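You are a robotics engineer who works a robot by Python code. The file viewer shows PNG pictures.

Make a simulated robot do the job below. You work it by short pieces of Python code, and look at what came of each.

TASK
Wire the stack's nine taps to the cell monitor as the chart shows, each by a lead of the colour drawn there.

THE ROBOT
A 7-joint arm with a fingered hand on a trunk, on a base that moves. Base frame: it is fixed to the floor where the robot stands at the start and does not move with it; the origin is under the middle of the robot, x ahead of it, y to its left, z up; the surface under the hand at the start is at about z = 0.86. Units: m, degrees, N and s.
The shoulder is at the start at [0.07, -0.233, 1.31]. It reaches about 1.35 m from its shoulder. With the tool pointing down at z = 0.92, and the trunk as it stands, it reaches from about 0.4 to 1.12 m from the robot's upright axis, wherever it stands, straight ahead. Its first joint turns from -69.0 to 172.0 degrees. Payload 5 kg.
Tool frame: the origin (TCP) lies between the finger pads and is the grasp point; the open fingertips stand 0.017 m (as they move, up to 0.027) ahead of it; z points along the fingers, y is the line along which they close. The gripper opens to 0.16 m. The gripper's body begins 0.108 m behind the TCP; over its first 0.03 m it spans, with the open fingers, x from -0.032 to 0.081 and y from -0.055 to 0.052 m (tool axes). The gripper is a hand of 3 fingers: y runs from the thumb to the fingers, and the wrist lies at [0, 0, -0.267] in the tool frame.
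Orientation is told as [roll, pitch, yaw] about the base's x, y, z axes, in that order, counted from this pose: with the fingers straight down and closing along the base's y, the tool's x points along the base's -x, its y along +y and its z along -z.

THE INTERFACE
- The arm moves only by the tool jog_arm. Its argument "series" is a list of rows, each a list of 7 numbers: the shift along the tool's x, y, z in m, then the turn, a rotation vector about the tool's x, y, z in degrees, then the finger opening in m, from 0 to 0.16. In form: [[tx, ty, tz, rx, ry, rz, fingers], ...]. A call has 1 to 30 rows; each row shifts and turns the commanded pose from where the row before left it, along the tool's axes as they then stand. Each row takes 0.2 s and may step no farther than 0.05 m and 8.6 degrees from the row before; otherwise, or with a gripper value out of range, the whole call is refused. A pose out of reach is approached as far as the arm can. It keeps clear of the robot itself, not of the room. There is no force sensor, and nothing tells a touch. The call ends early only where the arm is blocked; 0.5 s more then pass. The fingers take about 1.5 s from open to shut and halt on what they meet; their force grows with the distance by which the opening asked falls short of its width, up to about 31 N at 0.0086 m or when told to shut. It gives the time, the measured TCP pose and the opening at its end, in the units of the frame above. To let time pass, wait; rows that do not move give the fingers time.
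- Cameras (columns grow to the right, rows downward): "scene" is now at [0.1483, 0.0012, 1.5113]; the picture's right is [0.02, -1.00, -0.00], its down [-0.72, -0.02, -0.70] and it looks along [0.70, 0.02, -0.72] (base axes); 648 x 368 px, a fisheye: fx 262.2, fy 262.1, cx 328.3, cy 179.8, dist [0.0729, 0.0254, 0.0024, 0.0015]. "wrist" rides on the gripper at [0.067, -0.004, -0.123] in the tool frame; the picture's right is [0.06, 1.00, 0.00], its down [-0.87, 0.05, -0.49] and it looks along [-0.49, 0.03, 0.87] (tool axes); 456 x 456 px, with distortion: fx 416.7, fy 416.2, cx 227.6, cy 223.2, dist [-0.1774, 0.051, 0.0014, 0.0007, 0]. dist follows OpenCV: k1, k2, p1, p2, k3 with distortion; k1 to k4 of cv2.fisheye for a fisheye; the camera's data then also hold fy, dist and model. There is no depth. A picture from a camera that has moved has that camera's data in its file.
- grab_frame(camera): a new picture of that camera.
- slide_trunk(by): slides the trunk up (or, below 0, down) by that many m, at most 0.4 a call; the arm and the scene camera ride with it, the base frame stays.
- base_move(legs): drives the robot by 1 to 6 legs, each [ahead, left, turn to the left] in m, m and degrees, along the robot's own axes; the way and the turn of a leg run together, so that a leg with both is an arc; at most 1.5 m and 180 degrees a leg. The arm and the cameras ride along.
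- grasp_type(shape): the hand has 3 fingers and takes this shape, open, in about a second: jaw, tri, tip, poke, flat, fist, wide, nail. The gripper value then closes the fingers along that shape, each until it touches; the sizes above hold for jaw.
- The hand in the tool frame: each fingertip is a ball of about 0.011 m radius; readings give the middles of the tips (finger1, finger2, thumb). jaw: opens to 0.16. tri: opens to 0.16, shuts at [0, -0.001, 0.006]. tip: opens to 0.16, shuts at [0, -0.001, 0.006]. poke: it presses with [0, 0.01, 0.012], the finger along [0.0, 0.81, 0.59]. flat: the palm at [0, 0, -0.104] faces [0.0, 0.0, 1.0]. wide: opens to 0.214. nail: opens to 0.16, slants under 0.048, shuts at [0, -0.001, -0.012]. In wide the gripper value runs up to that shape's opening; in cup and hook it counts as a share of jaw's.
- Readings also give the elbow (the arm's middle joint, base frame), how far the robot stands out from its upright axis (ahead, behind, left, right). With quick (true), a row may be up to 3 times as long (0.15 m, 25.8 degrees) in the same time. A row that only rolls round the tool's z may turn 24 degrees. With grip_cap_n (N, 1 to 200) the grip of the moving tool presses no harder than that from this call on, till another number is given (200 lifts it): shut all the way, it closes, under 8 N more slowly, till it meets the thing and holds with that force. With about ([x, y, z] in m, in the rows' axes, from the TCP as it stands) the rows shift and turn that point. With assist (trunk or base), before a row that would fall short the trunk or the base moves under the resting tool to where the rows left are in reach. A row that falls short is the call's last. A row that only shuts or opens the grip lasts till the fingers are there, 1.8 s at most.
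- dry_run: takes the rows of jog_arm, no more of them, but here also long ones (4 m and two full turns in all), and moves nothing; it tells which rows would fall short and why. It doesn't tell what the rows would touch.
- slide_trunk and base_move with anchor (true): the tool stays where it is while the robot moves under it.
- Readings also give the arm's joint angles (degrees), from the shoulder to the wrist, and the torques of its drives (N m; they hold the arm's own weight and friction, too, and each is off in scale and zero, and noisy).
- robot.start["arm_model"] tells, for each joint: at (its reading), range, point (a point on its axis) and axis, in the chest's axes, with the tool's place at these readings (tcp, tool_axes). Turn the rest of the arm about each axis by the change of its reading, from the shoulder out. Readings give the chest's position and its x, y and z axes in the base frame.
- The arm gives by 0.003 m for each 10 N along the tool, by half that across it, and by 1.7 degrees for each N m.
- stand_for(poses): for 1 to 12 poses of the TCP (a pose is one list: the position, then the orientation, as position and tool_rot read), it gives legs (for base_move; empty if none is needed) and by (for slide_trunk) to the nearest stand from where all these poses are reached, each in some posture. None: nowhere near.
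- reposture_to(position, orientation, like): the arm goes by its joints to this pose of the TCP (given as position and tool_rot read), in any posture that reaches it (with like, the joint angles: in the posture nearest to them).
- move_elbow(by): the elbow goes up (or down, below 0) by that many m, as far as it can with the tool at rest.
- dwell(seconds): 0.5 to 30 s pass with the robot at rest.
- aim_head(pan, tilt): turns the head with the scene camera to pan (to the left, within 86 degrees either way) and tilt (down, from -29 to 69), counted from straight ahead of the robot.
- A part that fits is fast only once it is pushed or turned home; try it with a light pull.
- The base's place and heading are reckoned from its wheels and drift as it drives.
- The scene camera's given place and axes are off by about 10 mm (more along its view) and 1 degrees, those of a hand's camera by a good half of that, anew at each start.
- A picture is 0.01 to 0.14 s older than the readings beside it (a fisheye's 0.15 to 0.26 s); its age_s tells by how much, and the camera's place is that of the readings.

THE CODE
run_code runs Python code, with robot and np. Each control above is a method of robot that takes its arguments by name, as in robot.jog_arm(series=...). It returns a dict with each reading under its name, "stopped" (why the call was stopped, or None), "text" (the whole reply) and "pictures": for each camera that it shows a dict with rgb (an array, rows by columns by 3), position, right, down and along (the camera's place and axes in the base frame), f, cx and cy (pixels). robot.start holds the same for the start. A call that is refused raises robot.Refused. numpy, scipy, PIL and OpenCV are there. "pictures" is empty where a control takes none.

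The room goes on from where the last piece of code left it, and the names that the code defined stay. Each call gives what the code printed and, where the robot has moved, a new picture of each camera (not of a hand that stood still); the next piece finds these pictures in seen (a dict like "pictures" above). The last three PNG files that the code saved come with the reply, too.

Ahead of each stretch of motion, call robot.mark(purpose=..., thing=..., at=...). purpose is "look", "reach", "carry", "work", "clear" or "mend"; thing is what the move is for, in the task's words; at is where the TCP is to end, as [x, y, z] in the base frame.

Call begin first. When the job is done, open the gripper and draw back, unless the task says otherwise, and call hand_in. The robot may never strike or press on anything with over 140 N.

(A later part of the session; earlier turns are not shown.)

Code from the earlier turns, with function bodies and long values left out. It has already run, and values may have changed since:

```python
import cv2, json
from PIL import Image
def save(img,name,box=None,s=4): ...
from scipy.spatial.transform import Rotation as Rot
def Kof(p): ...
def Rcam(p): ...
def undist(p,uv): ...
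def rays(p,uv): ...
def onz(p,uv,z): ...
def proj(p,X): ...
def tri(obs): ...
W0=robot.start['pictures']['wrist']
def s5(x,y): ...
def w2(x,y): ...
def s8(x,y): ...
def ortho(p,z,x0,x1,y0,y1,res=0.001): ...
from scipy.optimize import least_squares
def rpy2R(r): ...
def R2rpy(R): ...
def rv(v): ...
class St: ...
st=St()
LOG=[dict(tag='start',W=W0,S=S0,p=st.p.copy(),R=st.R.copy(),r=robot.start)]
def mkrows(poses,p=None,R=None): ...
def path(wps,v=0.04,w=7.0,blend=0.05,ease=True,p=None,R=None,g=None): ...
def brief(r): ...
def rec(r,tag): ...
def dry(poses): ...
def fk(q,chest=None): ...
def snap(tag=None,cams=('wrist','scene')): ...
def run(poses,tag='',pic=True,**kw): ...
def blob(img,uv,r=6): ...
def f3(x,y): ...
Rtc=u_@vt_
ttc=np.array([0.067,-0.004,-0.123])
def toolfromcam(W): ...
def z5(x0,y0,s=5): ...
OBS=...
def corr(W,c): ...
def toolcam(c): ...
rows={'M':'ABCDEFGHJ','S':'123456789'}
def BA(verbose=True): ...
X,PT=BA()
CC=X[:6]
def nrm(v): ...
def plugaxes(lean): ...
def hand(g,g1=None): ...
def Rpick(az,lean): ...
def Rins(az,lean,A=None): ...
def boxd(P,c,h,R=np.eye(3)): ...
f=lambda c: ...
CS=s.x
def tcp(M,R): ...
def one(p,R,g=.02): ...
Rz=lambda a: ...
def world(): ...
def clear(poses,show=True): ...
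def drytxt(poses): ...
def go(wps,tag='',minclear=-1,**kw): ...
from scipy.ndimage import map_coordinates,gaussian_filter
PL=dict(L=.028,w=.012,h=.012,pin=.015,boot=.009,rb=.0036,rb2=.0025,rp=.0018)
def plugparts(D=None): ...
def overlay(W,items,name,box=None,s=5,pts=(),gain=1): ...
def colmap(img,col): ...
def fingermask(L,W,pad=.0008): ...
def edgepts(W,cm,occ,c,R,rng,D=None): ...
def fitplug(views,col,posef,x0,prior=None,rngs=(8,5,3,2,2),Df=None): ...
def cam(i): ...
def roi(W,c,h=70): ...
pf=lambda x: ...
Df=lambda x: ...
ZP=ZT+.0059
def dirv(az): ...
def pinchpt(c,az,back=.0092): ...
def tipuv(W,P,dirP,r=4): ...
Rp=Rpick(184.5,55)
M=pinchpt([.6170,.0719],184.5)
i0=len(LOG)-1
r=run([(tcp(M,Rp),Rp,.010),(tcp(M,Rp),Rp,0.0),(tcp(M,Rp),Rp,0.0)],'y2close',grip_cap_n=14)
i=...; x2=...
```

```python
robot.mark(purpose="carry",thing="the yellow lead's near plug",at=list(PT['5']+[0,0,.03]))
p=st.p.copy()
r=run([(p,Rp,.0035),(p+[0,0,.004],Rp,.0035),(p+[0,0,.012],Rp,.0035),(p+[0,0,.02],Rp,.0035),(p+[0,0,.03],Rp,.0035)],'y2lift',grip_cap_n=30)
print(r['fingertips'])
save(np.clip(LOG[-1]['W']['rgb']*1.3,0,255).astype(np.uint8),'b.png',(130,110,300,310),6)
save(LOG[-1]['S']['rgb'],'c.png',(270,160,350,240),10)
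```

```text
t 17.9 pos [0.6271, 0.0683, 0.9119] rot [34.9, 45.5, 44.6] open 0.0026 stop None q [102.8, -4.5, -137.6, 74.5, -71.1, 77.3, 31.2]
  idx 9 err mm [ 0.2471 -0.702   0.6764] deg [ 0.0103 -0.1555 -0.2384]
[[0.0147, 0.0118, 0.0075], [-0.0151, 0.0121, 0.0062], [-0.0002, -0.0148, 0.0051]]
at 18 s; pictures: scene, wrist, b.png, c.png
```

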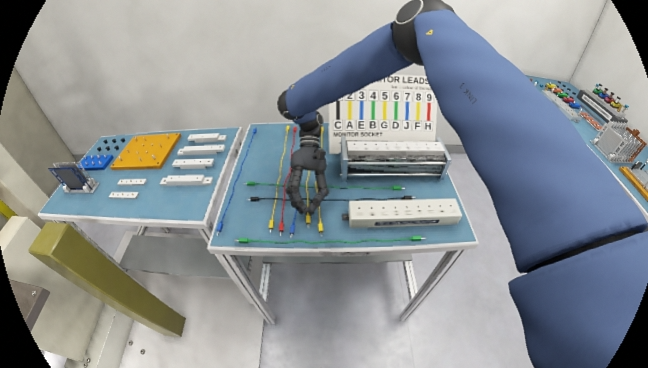

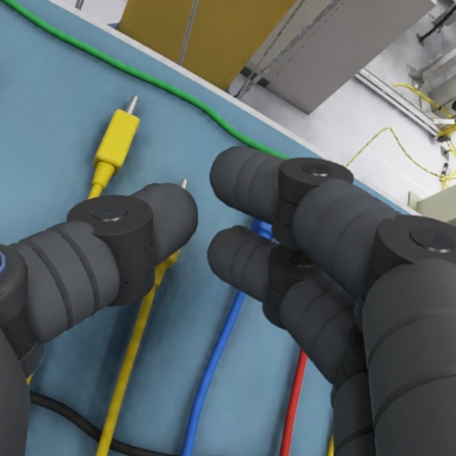

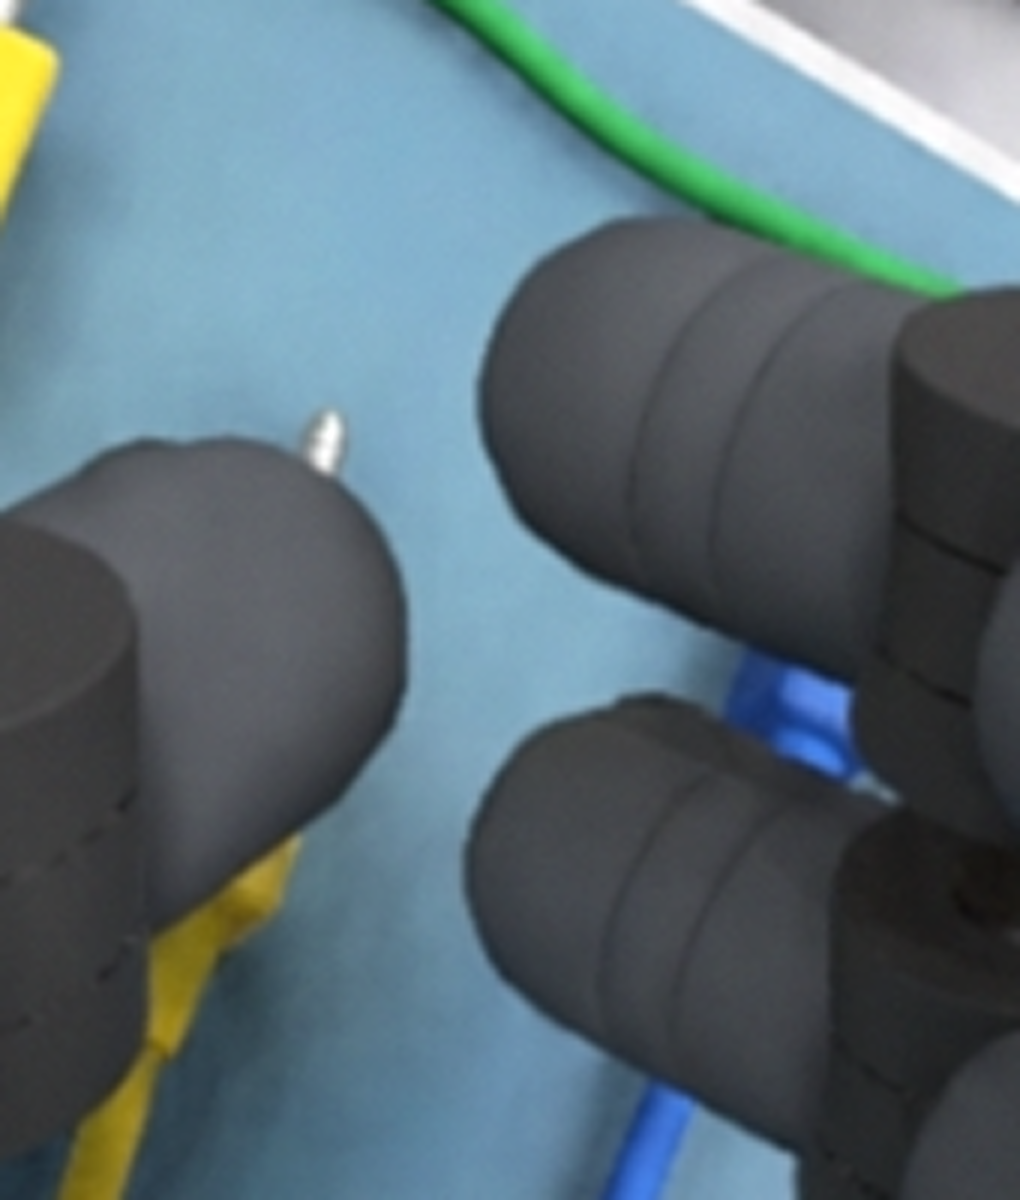

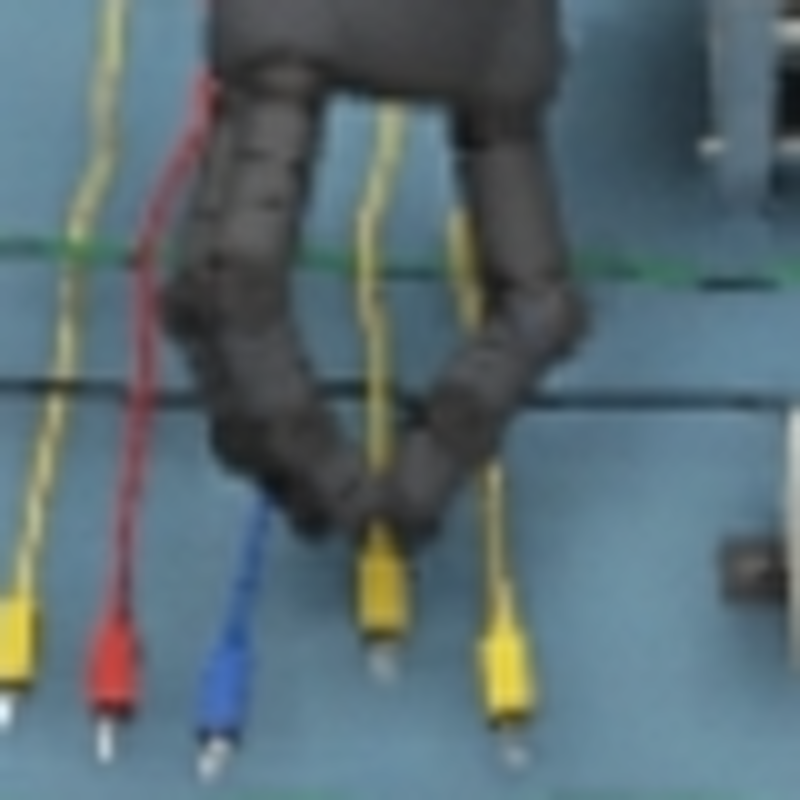

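```python
def ballfit(i,k,arc):
    L=LOG[i];T=toolcam(CC);ft=np.array(L['r']['fingertips'][k]);img=L['W']['rgb'].astype(float)
    u=proj(T,ft)[0];rp=.0106/np.linalg.norm(ft-T['position'])*417;pts=[]
    for a in np.radians(np.arange(arc[0],arc[1],5)):
        n=np.array([np.cos(a),np.sin(a)]);ss=np.arange(rp-9,rp+9,.25);Q=u+ss[:,None]*n
        if Q.max()>454: continue
        pr=np.stack([map_coordinates(img[...,c],[Q[:,1],Q[:,0]],order=1) for c in range(3)],1).sum(1)
        g=pr[6:]-pr[:-6];j=np.argmax(g)
        if g[j]<60: continue
        lo,hi=max(j-5,0),j+6;w=np.clip(g[lo:hi]-.5*g[j],0,None);pts.append(u+n*(w*ss[3:-3][lo:hi]).sum()/w.sum())
    return np.array(pts)
BALL=[]
ims=[]
for i in(0,2,4,5,6,7,9):
    im=cv2.resize(LOG[i]['W']['rgb'],None,fx=2,fy=2)
    for k,arc in((0,(115,255)),(1,(120,235)),(2,(-75,45))):
        if i<3 and k==2: continue
        if i<3: arc=(140,260)
        p=ballfit(i,k,arc)
        if len(p)>5:
            BALL.append((i,k,p));d=undist(LOG[i]['W'],p);d/=np.linalg.norm(d,axis=1)[:,None]
            s=least_squares(lambda x:np.arccos(d@nrm([x[0],x[1],1]))-x[2],[d[:,0].mean()+(.05 if k<2 else -.05),d[:,1].mean(),.08],loss='soft_l1',f_scale=.0007)
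            dist=np.linalg.norm(np.array(LOG[i]['r']['fingertips'][k])-toolcam(CC)['position'])
            print(i,k,len(p),'r',round(np.sin(s.x[2])*dist*1e3,2),'rms',round(s.fun.std()*417,2),LOG[i]['r']['fingertips'][k])
        for q in p: cv2.circle(im,tuple(np.round(q*2+.5).astype(int)),1,(255,0,0),-1)
    ims.append(im[250:650,250:912])
Image.fromarray(np.concatenate([np.concatenate(ims[0:2],1),np.concatenate(ims[2:4],1),np.concatenate(ims[5:7],1)],0)).save('a.png')
def f(x):
    T=toolcam(x[:6]);o=[]
    for n,(i,k,p) in enumerate(BALL):
        c=np.array(LOG[i]['r']['fingertips'][k])+x[8+3*n:11+3*n];d=rays(T,p)
        o+=list((np.linalg.norm(np.cross(d,c-T['position']),axis=1)-x[6+(k==2)])/.0003)+list(x[8+3*n:11+3*n]/.0004)
    return np.r_[o,x[:3]/.006,(x[3:6]-CC[3:6])/.3]
s=least_squares(f,np.r_[CC,.0106,.0106,np.zeros(3*len(BALL))],loss='soft_l1',x_scale='jac');print(s.x[:8],np.sqrt(np.diag(np.linalg.inv(s.jac.T@s.jac)))[:8],CC)
```

```text
0 0 24 r 147.8 rms 3.15 [0.0146, 0.0897, 0.0066]
0 1 24 r 10.5 rms 0.19 [-0.0153, 0.0899, 0.0076]
2 0 23 r 147.54 rms 3.21 [0.015, 0.0897, 0.0061]
2 1 24 r 10.7 rms 0.48 [-0.0152, 0.0902, 0.0056]
4 0 28 r 10.48 rms 0.24 [0.0147, 0.0276, 0.0062]
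4 1 23 r 10.42 rms 0.18 [-0.0145, 0.027, 0.0063]
4 2 24 r 11.76 rms 0.25 [-0.0001, -0.0272, 0.0043]
5 0 27 r 10.56 rms 0.23 [0.0154, 0.0224, 0.0061]
5 1 15 r 10.53 rms 0.16 [-0.0149, 0.0217, 0.0064]
5 2 24 r 11.56 rms 0.27 [0.0007, -0.0226, 0.004]
6 0 28 r 10.5 rms 0.25 [0.0143, 0.0186, 0.0066]
6 1 23 r 10.53 rms 0.19 [-0.0152, 0.0189, 0.0071]
6 2 18 r 11.34 rms 0.82 [-0.0005, -0.0205, 0.0056]
7 0 28 r 10.5 rms 0.23 [0.0143, 0.0186, 0.0066]
7 1 7 r 10.68 rms 0.15 [-0.0152, 0.0189, 0.0071]
7 2 12 r 11.72 rms 1.02 [-0.0004, -0.019, 0.0046]
9 0 28 r 10.58 rms 0.25 [0.0147, 0.0118, 0.0075]
9 1 23 r 10.56 rms 0.19 [-0.0151, 0.0121, 0.0062]
9 2 24 r 11.86 rms 0.23 [-0.0002, -0.0148, 0.0051]
[ 0.0062 -0.0025  0.0042  0.0966  0.5527  0.4718  0.0103  0.0115] [0.0008 0.001  0.0006 0.3893 0.2837 0.1616 0.0001 0.0002] [ 0.0059 -0.0028  0.0002 -0.1365  0.5359  0.2528]
at 18 s; pictures: a.png
```

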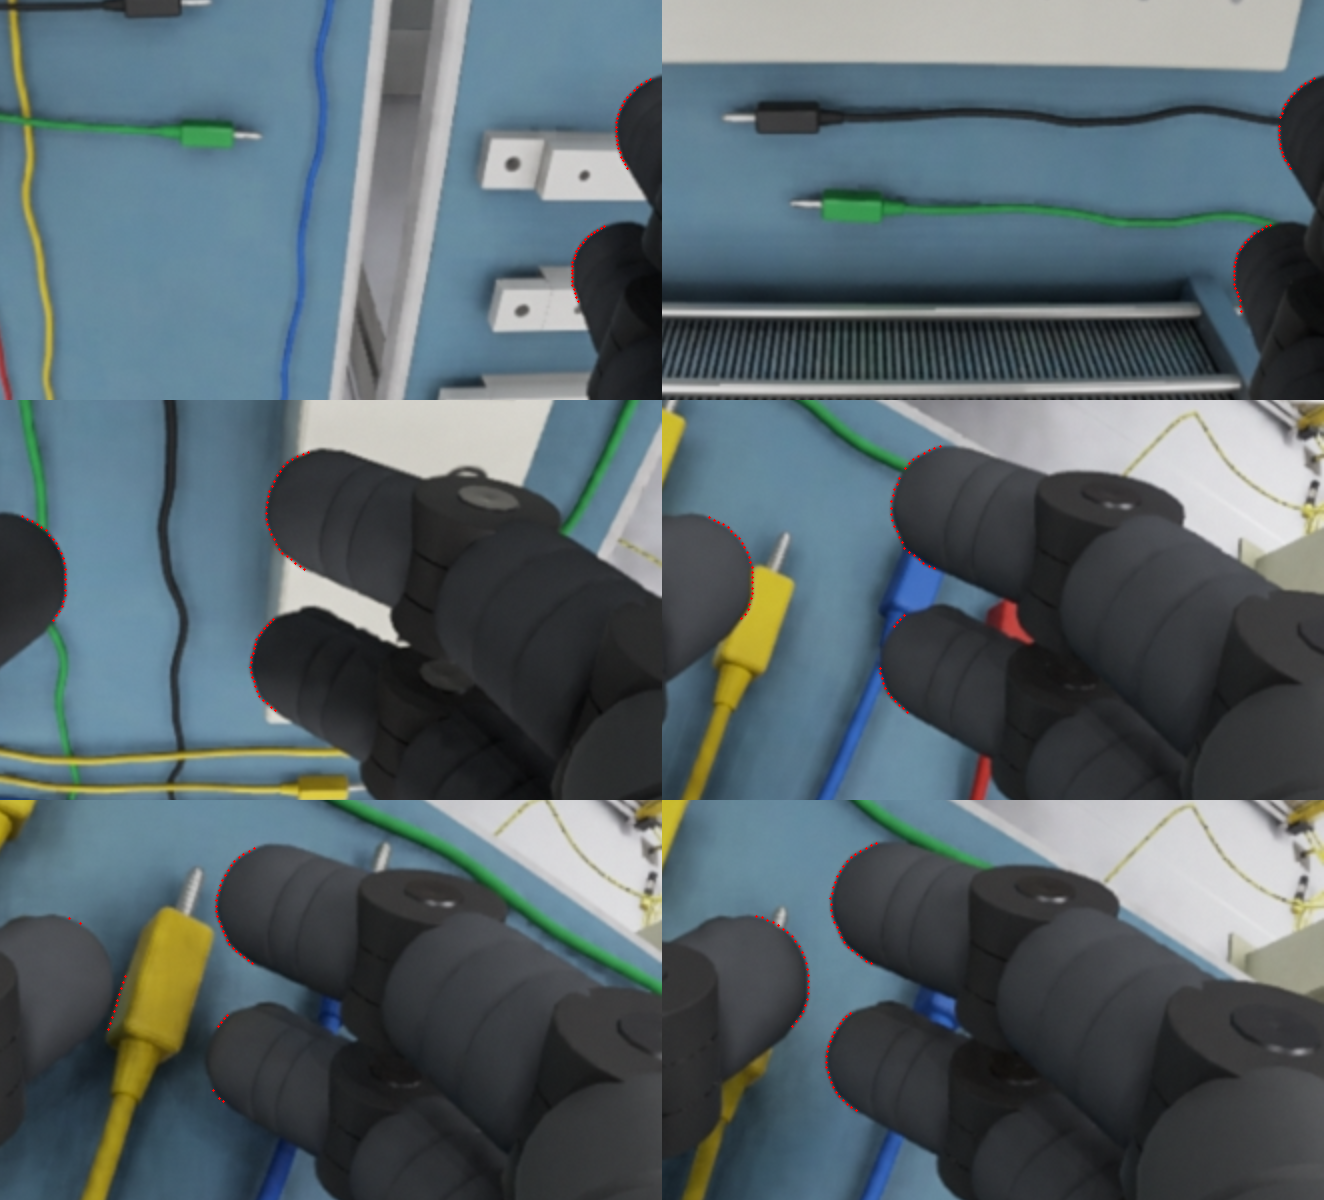

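```python
BALL=[b for b in BALL if not(b[1]==2 and b[0] in(6,7))]
def posecam(i,wc=(.35,.3,.35)):
    """wrist picture with the camera pose blended from camera data, TCP reading and command"""
    L=LOG[i];W=dict(L['W']);p,R=toolfromcam(W)
    ps=[p,L['p'],L.get('pc',L['p'])];Rs=[R,L['R'],L.get('Rc',L['R'])]
    w=np.array(wc) if np.linalg.norm(ps[2]-(p+L['p'])/2)<.004 else np.array([.5,.5,0])
    pm=sum(a*b for a,b in zip(w,ps));Rm=Rot.from_matrix(Rs).mean(weights=[.45,.4,.15*(w[2]>0)]).as_matrix()
    W['position']=pm+Rm@ttc;W['right'],W['down'],W['along']=(Rm@Rtc).T;return W,pm,Rm
def cam(i): return corr(posecam(i)[0],CC)
# plug centres as point features
def plugobs(i,col,c,az,nm):
    vs=[(cam(i),fingermask(LOG[i],None,.0015))];x,n,e=fitplug(vs,col,pf,[c[0],c[1],c[2],az]);OBS.append((i,nm,proj(cam(i),x[:3])[0]));return x
OBS=[o for o in OBS if o[1] not in('y3n',) and not(o[1]=='y2n' and o[0]>4)]
for i in(5,6,7,8,9): print(i,plugobs(i,'yellow',[.5895,.0275,.869],187,'y3n'))
for i in(5,6,7): print(i,plugobs(i,'yellow',[.616,.072,.869],184.5,'y2n'))
def BA(verbose=True):
    names=sorted({n for _,n,_ in OBS if len(n)>1})
    def pts(x):
        P={}
        for k,(o,row) in enumerate(((6,rows['M']),(11,rows['S']))):
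            c=x[o:o+3];a=np.radians(x[o+3]);pitch=x[o+4]
            for j,n in enumerate(row): P[n]=c+(j-4)*pitch*np.array([np.sin(a),-np.cos(a),0])
        for j,n in enumerate(names): P[n]=np.array([x[17+2*j],x[18+2*j],x[16]])
        return P
    x0=np.r_[CC,.643,-.228,.905,3,.036,.863,-.217,.972,3,.036,.866]
    for n in names:
        i,_,uv=[o for o in OBS if o[1]==n][0]; x0=np.r_[x0,onz(cam(i),uv,.866)[0,:2]]
    views=sorted({i for i,_,_ in OBS}); n0=len(x0); x0=np.r_[x0,np.zeros(6*len(views))];n1=len(x0);x0=np.r_[x0,.0103,.0115]
    PC={i:posecam(i)[0] for i in views}
    BD=[]
    for i,k,p in BALL: BD.append((np.array(LOG[i]['r']['fingertips'][k]),k,undist(W0,p)))
    OB={i:[o for o in OBS if o[0]==i] for i in views}
    def res(x,split=False):
        P=pts(x);out=[];per={}
        for k,i in enumerate(views):
            W=corr(corr(PC[i],x[:6]),x[n0+6*k:n0+6*k+6]);ob=OB[i]
            e=proj(W,[P[o[1]] for o in ob])-np.array([o[2] for o in ob]);per[i]=e
            out+=list((e/np.array([0.3 if len(o[1])==1 else 0.8 for o in ob])[:,None]).ravel())
            out+=list(x[n0+6*k:n0+6*k+3]/0.0006)+list(x[n0+6*k+3:n0+6*k+6]/0.1)
        T=toolcam(x[:6]);Rc=Rcam(T)
        for c,k,d in BD:
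            d=d@Rc.T;d=d/np.linalg.norm(d,axis=1)[:,None]
            out+=list((np.linalg.norm(np.cross(d,c-T['position']),axis=1)-x[n1+(k==2)])/.0004/np.sqrt(len(d)/2))
        out+=list(x[:3]/0.005)+list(x[3:6]/0.6)+[(x[10]-x[15])/0.0001]
        return per if split else np.array(out)
    s=least_squares(res,x0,loss='soft_l1',x_scale='jac');x=s.x
    sd=np.sqrt(np.diag(np.linalg.inv(s.jac.T@s.jac)))
    if verbose:
        print('cam',x[:6],'sd',sd[:6]);print('mon',x[6:11],sd[6:11]);print('stk',x[11:16],sd[11:16]);print('plug z',x[16],sd[16],'r',x[n1:])
        per=res(x,True);print({i:round(float(np.sqrt((e**2).mean())),2) for i,e in per.items()})
        print('view corr',x[n0:n1].reshape(-1,6).round(4)[-8:]*[1e3,1e3,1e3,1,1,1])
    return x,pts(x)
X,PT=BA();CC=X[:6];print(PT['y2n'],PT['y3n'])
for i in(5,6,7):
    print(i,fitplug([(cam(i),fingermask(LOG[i],None,.0015))],'yellow',pf,[*PT['y2n'],184.5])[0])
for i in(7,8):
    _,p,R=posecam(i);print(np.array(LOG[i]['r']['fingertips'])@R.T+p)
overlay(cam(9),[(PT['y2n'],Rz(184.5))],'a.png',(110,130,290,300),6)
```

```text
5 [  0.5917   0.0283   0.872  187.1752]
6 [  0.5896   0.0278   0.8691 187.1618]
7 [  0.5889   0.0281   0.8685 187.0344]
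8 [  0.5895   0.0267   0.8687 187.0513]
9 [  0.5902   0.0277   0.8699 187.1632]
5 [  0.6176   0.0719   0.8705 184.6862]
6 [  0.6166   0.072    0.869  184.2738]
7 [  0.6154   0.0726   0.8677 184.0136]
cam [ 0.0066 -0.0029  0.0041 -0.0422  0.4125  0.4151] sd [0.0006 0.0005 0.0004 0.1724 0.135  0.1398]
mon [ 0.6419 -0.2271  0.9056  2.7138  0.0359] [0.0007 0.0006 0.0011 0.1808 0.0002]
stk [ 0.8604 -0.2168  0.9714  2.6469  0.0359] [0.0014 0.0009 0.0015 0.2245 0.0002]
plug z 0.8677356580236866 0.0014136016002870024 r [0.0104 0.0118]
{0: 0.12, 2: 0.19, 4: 0.22, 5: 0.06, 6: 0.08, 7: 0.2, 8: 0.24, 9: 0.05}
view corr [[-0.2     0.1    -0.     -0.0091 -0.0365 -0.0153]
 [ 0.4     0.1    -0.1    -0.015   0.0292 -0.0215]
 [ 0.1    -0.4    -0.1     0.0144  0.0303  0.0085]
 [-0.     -0.1    -0.      0.0137 -0.0025  0.0011]
 [-0.1    -0.      0.      0.0014 -0.0046 -0.0042]
 [-0.4     0.     -0.2     0.0021 -0.0274 -0.0015]
 [ 0.6     0.2     0.1    -0.0148  0.037   0.0068]
 [ 0.      0.1     0.     -0.0066  0.0035 -0.0011]]
[0.6151 0.0726 0.8677] [0.5883 0.0289 0.8677]
5 [  0.6155   0.0727   0.8681 184.5733]
6 [  0.6141   0.0732   0.8657 184.087 ]
7 [  0.6129   0.0739   0.8645 184.0555]
[[0.6089 0.0787 0.8974]
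 [0.6231 0.0934 0.8761]
 [0.6285 0.0531 0.8731]]
[[0.6153 0.067  0.8936]
 [0.6256 0.0885 0.8734]
 [0.6272 0.0593 0.8751]]
at 18 s; pictures: a.png
```

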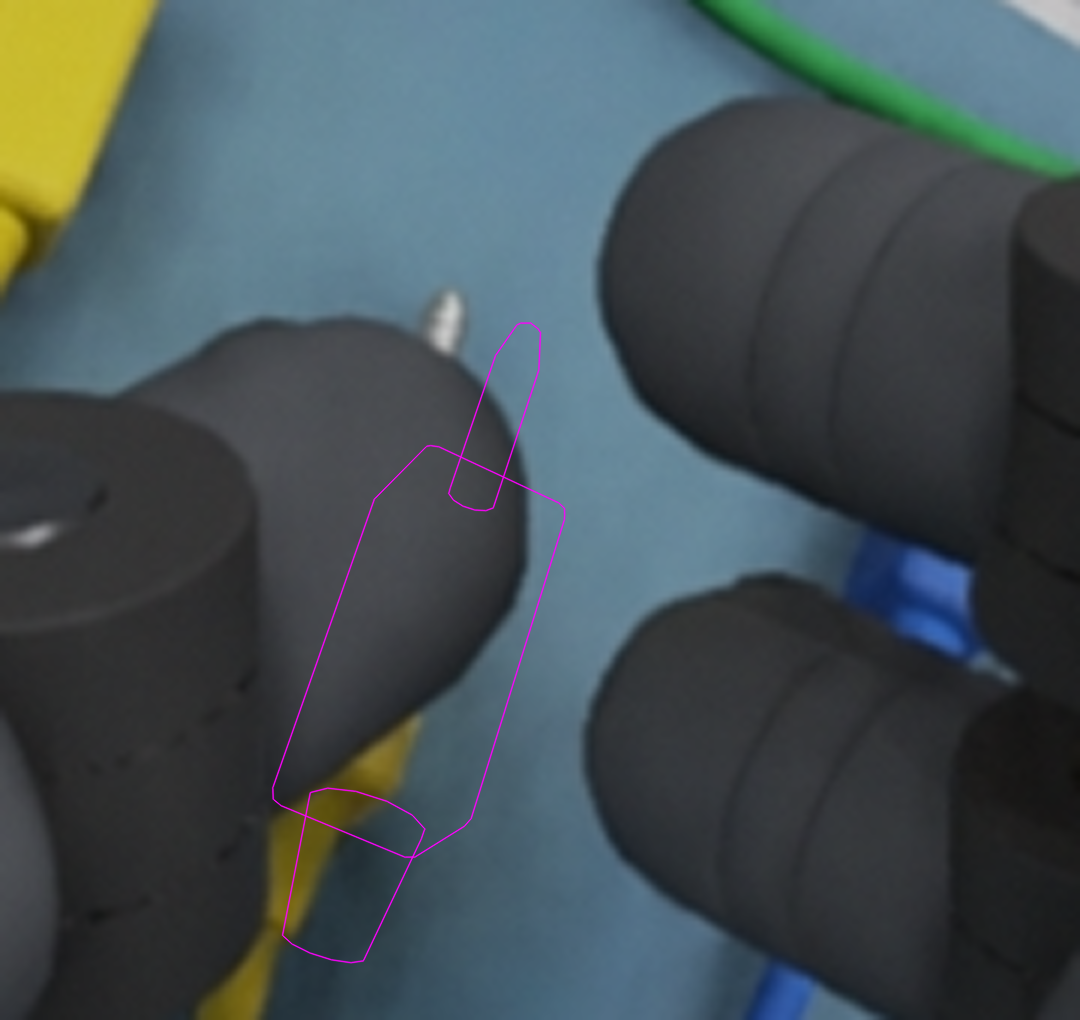

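```python
robot.mark(purpose="mend",thing="the yellow lead's near plug, not held by the first pinch",at=[0.623,0.066,0.879])
Rp=Rpick(184,55);M=np.array([.6205,.0705,.887])
r=run([((st.p+tcp(M,Rp))/2,Rp,.018),(tcp(M,Rp),Rp,.018),(tcp(M,Rp),Rp,.018)],'y2low2')
i=len(LOG)-1;print(r['fingertips'])
vs=[(cam(i),fingermask(LOG[i],None,.0015))]
x2=fitplug(vs,'yellow',pf,[.612,.070,.866,184]);print('y2',x2)
print('y3',fitplug(vs,'yellow',pf,[*PT['y3n'],187]))
overlay(cam(i),[pf(x2[0])],'a.png',roi(cam(i),x2[0][:3],90),6)
```

```text
t 18.8 pos [0.6211, 0.0678, 0.8956] rot [35.0, 45.6, 44.2] open 0.0172 stop None q [101.1, -3.3, -136.1, 74.8, -71.0, 75.1, 32.6]
  idx 10 err mm [-0.0497  0.9256  0.2764] deg [-0.0107 -0.0351 -0.2098]
[[0.0149, 0.0197, 0.0069], [-0.0143, 0.019, 0.007], [0.0, -0.0213, 0.0048]]
y2 (array([  0.6152,   0.0666,   0.8671, 186.8418]), [71], 0.3496366025485113)
y3 (array([  0.5872,   0.0286,   0.866 , 187.109 ]), [88], 0.278440513381917)
at 19 s; pictures: scene, wrist, a.png
```

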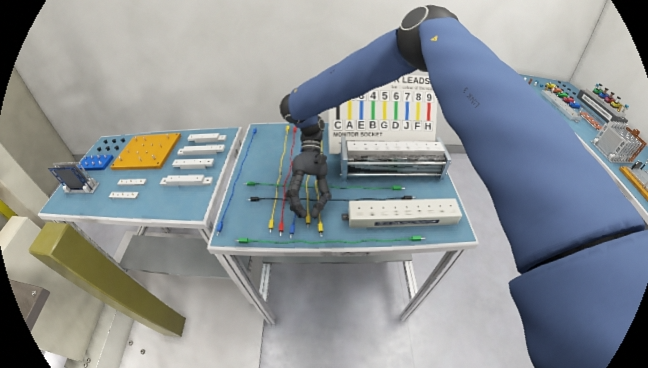

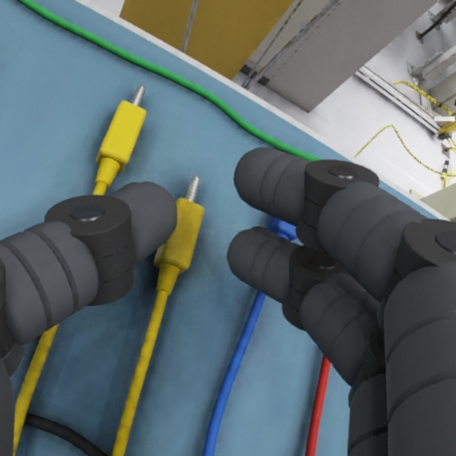

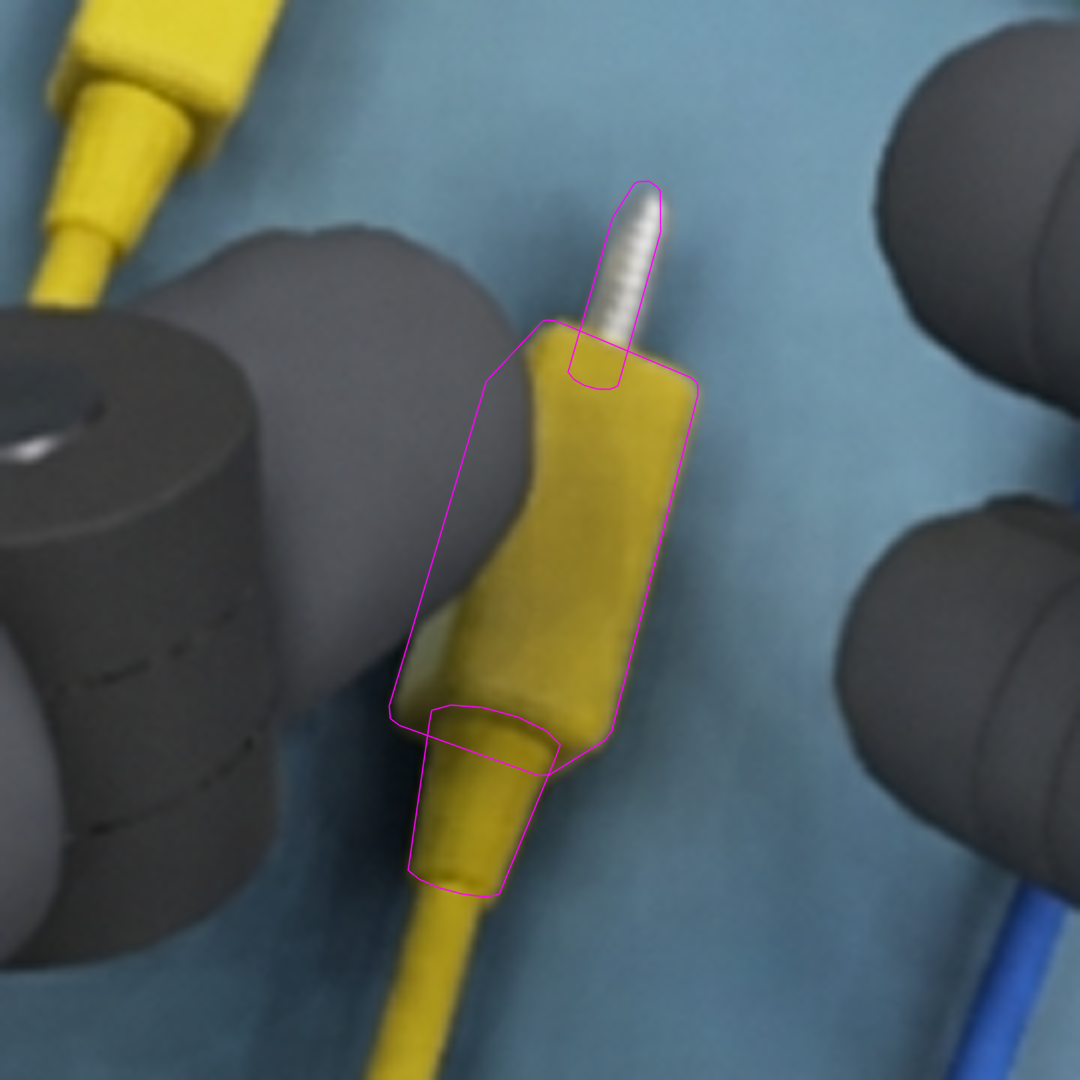

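```python
Rp=Rpick(186.5,50);M=np.array([.6147,.0668,0])-.008*dirv(186.5)
def balls(i):
    _,p,R=posecam(i);return np.array(LOG[i]['r']['fingertips'])@R.T+p
for z in(.876,.873,.870):
    M[2]=z
    r=run(path([(tcp(M,Rp),Rp,.018)],v=.01,ease=False),'y2probe')
    i=len(LOG)-1;vs=[(cam(i),fingermask(LOG[i],None,.0015))]
    x3=fitplug(vs,'yellow',pf,[.5872,.0286,.866,187])[0]
    print(z,r['fingertips'],r['joint torques']);print(' y3',x3,'balls z',balls(i)[:,2],'balls z - y3 z',balls(i)[:,2]-x3[2],'y3 px',proj(cam(i),x3[:3]))
save(LOG[-1]['W']['rgb'],'a.png',(60,60,360,360),4)
```

```text
t 19.7 pos [0.624, 0.065, 0.8852] rot [31.0, 41.6, 43.8] open 0.0169 stop None q [101.1, -1.4, -133.0, 77.4, -69.6, 67.7, 34.6]
  idx 11 err mm [1.2665 0.9705 0.8736] deg [ 0.2484  0.0634 -0.3386]
0.876 [[0.0149, 0.0197, 0.0069], [-0.0143, 0.019, 0.007], [0.0, -0.0213, 0.0048]] [58.38, 6.16, 5.11, -5.08, 0.4, 0.61, 0.02]
 y3 [  0.5873   0.0288   0.8663 187.1284] balls z [0.8979 0.8782 0.8736] balls z - y3 z [0.0316 0.0119 0.0073] y3 px [[145.5065 113.246 ]]
t 20.3 pos [0.6261, 0.0641, 0.884] rot [30.9, 41.6, 43.7] open 0.018 stop None q [101.1, -1.5, -133.1, 77.3, -69.7, 67.7, 34.7]
  idx 12 err mm [3.3665 0.0705 2.6736] deg [ 0.1945  0.0115 -0.3721]
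0.873 [[0.0149, 0.0197, 0.0069], [-0.0143, 0.019, 0.007], [0.0004, -0.02, 0.0044]] [56.29, 5.26, 6.62, -6.44, 1.03, 0.4, 0.1]
 y3 [  0.588    0.0289   0.8656 187.1422] balls z [0.8964 0.8766 0.8731] balls z - y3 z [0.0308 0.011  0.0075] y3 px [[146.8308 112.4473]]
t 21.0 pos [0.623, 0.0647, 0.8833] rot [30.1, 42.1, 43.7] open 0.0181 stop None q [101.2, -2.4, -134.0, 76.8, -70.0, 68.2, 34.0]
  idx 13 err mm [0.2665 0.6705 4.9736] deg [-0.5816 -0.0403  0.1616]
0.87 [[0.0149, 0.0197, 0.0069], [-0.0143, 0.019, 0.007], [0.0002, -0.0184, 0.0033]] [49.29, 2.26, 4.18, -6.19, 2.71, -0.72, -0.3]
 y3 [  0.5873   0.029    0.8665 186.9828] balls z [0.8962 0.8762 0.8744] balls z - y3 z [0.0297 0.0097 0.0079] y3 px [[150.3896 112.9723]]
at 21 s; pictures: scene, wrist, a.png
```

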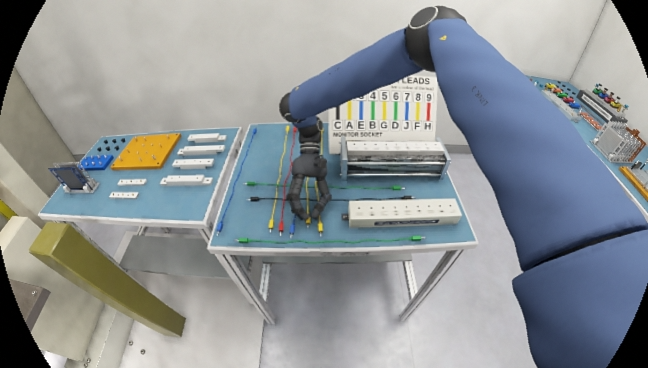

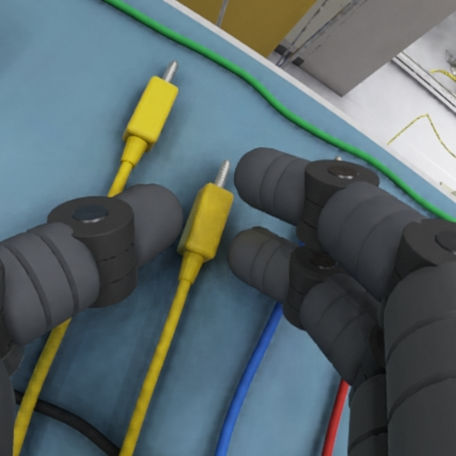

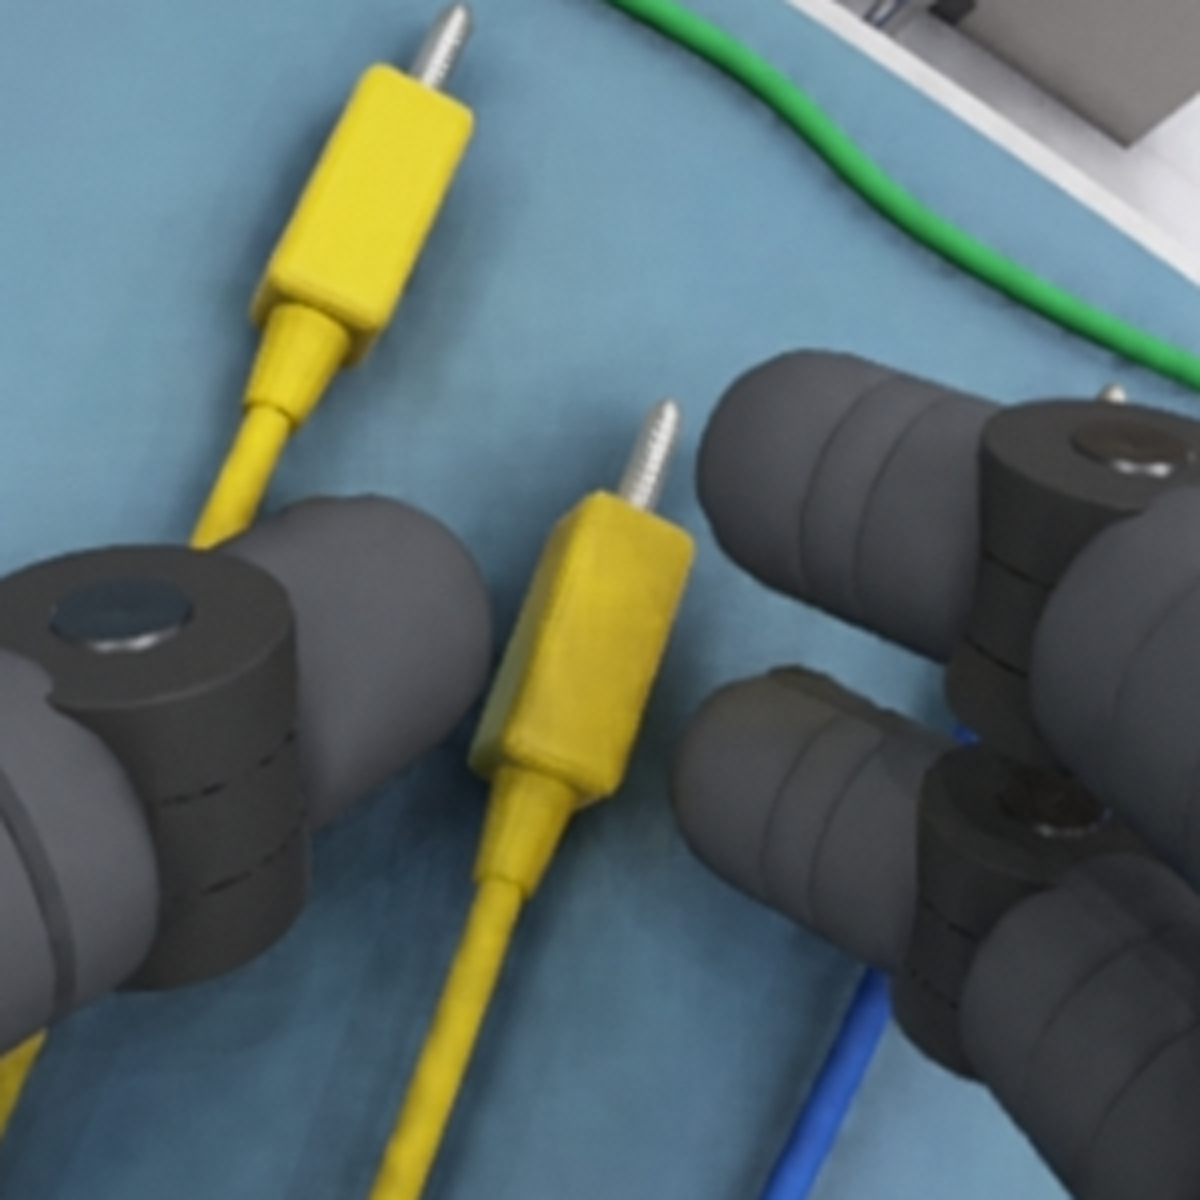

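```python
M[2]=.8712
r=run([(tcp(M,Rp),Rp,.011),(tcp(M,Rp),Rp,.003),(tcp(M,Rp),Rp,.003)],'y2close2',grip_cap_n=30)
i=len(LOG)-1;ft=np.array(r['fingertips']);print(ft,np.linalg.norm(ft[1]-ft[2]),r['joint torques'])
x3=fitplug([(cam(i),fingermask(LOG[i],None,.0015))],'yellow',pf,[.5872,.0286,.866,187])[0];print(x3,balls(i))
save(np.clip(LOG[-1]['W']['rgb']*1.3,0,255).astype(np.uint8),'b.png',(130,110,300,310),6)
```

```text
t 22.0 pos [0.6223, 0.0659, 0.8812] rot [30.8, 41.7, 44.1] open 0.0093 stop None q [100.9, -1.8, -133.3, 77.2, -69.6, 67.6, 34.4]
  idx 14 err mm [-0.4335  1.8705  1.6736] deg [0.0712 0.0321 0.0943]
[[ 0.0154  0.0036  0.0008]
 [-0.0148  0.015   0.005 ]
 [ 0.     -0.0075 -0.0001]] 0.027409852243308427 [56.62, 6.54, 3.77, -6.67, -0.23, 0.57, 0.4]
[  0.5872   0.0288   0.8657 187.0563] [[0.6122 0.06   0.8914]
 [0.6212 0.0853 0.873 ]
 [0.6251 0.0585 0.8775]]
at 22 s; pictures: scene, wrist, b.png
```

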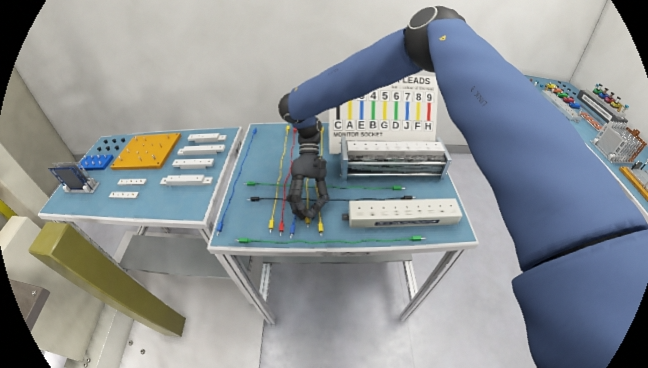

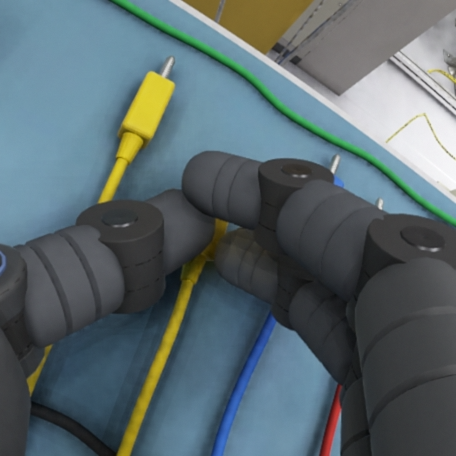

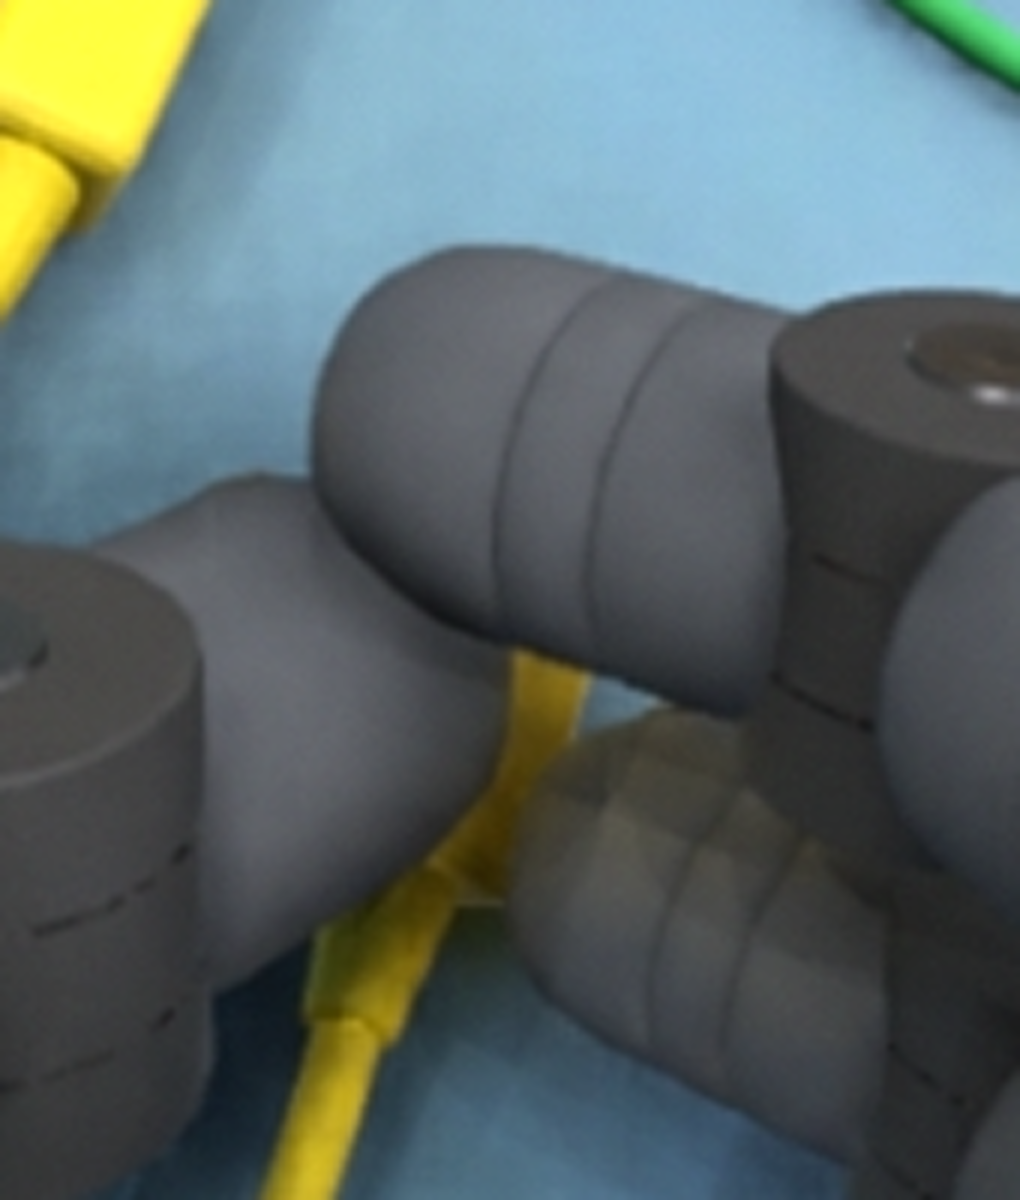

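```python
p=st.p.copy()
r=run([(p+[0,0,.004],Rp,.003),(p+[0,0,.009],Rp,.003),(p+[0,0,.014],Rp,.003)],'y2lift2')
ft=np.array(r['fingertips']);print(ft,np.linalg.norm(ft[1]-ft[2]))
save(np.clip(np.concatenate([LOG[k]['W']['rgb'][130:320,150:270] for k in(13,14,15)],1)*1.3,0,255).astype(np.uint8),'b.png',None,4)
save(np.concatenate([LOG[k]['S']['rgb'][180:240,285:330] for k in(13,14,15)],1),'c.png',None,10)
```

```text
t 23.1 pos [0.6226, 0.0655, 0.8938] rot [30.7, 41.7, 44.1] open 0.0044 stop None q [101.8, -1.7, -133.0, 77.8, -70.1, 68.1, 34.3]
  idx 15 err mm [-0.1335  1.4705  0.2736] deg [ 0.0176 -0.0197  0.1608]
[[ 0.0151  0.0042  0.0025]
 [-0.0145  0.0077  0.0032]
 [ 0.0001 -0.0081  0.0013]] 0.02159652749865126
at 23 s; pictures: scene, wrist, b.png, c.png
```

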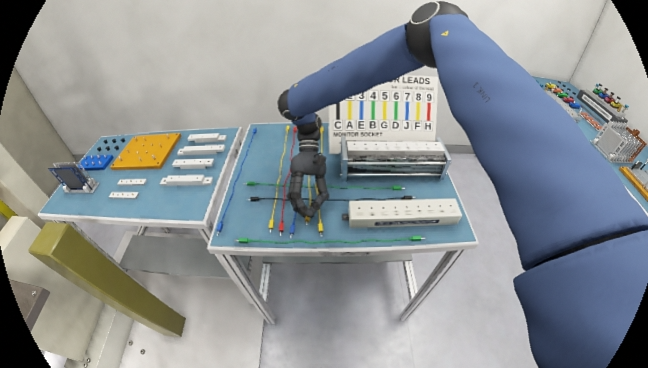

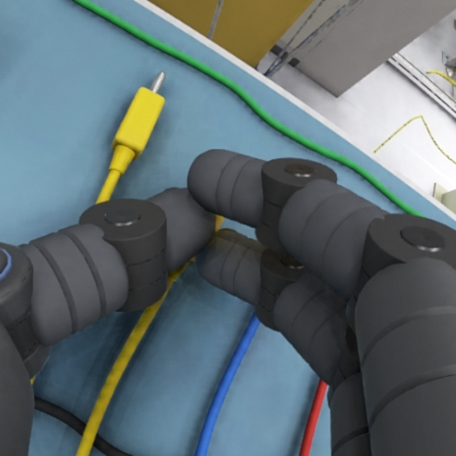

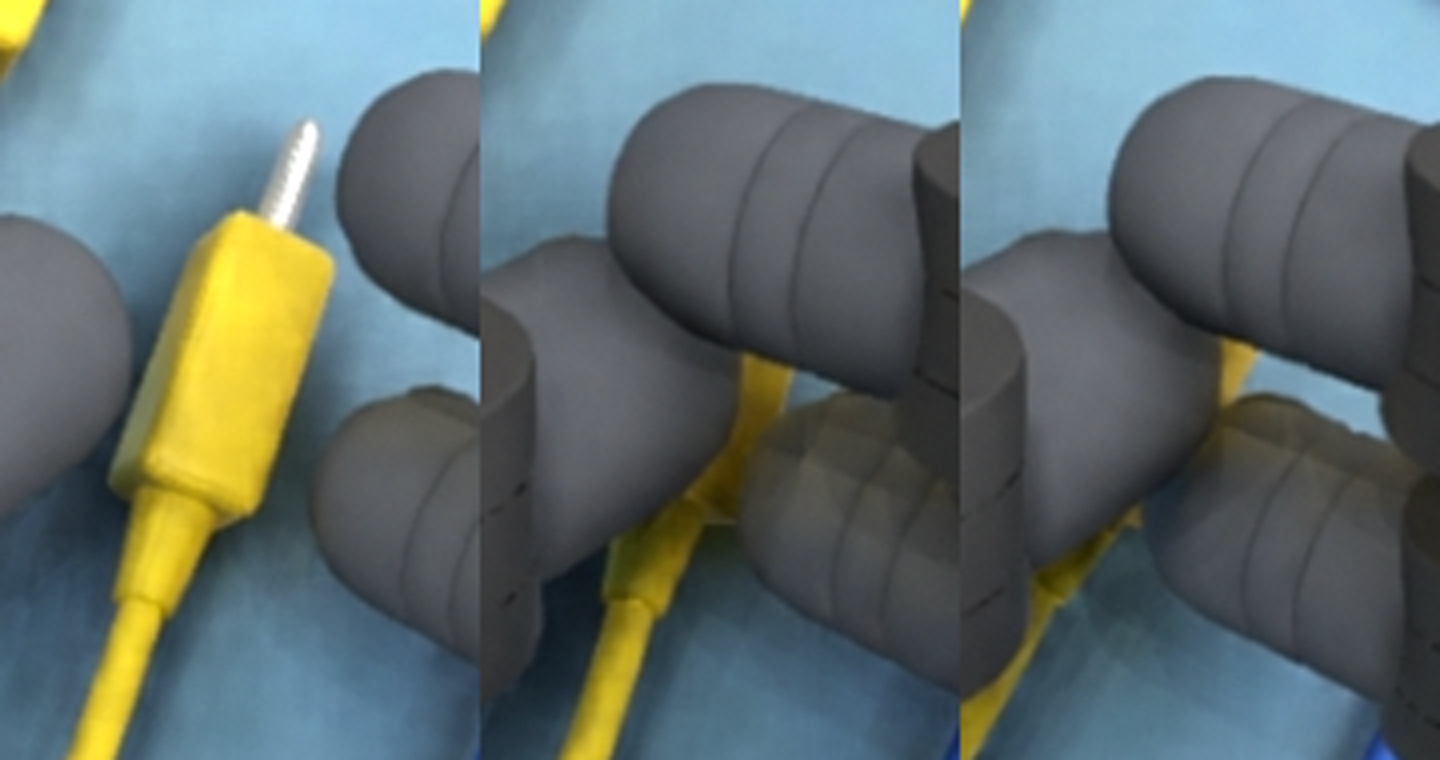

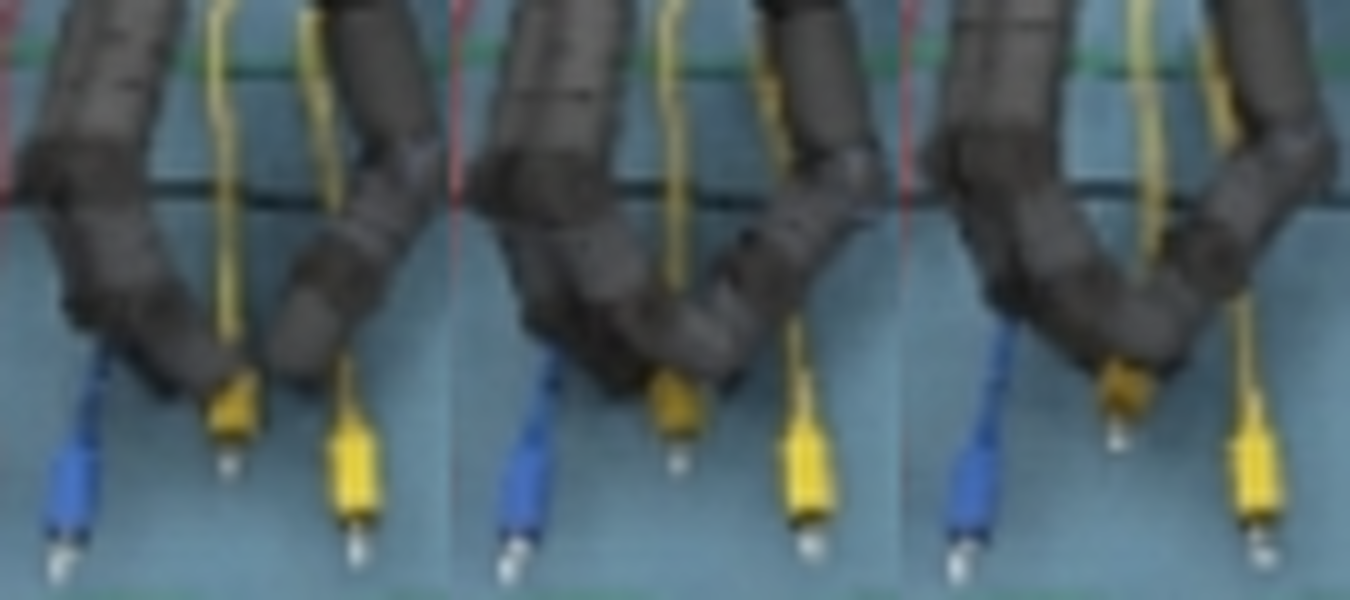

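```python
def scam(i): return corr(LOG[i]['S'],CS)
def avgframe(c,n=6):
    return np.mean([robot.grab_frame(camera=c)['pictures'][c]['rgb'].astype(float) for _ in range(n)],0)
wa=avgframe('wrist');sa=avgframe('scene')
save(np.clip(255*(wa/255)**.7,0,255).astype(np.uint8),'a.png',(140,170,260,310),9)
save(np.clip(255*(sa/255)**.8,0,255).astype(np.uint8),'b.png',(290,195,330,235),24)
print(LOG[13]['S']['position'],LOG[14]['S']['position'],LOG[15]['S']['position'])
```

```text
[ 0.1482 -0.0005  1.5112] [0.1494 0.0003 1.5108] [0.1495 0.0001 1.5109]
at 23 s; pictures: a.png, b.png
```

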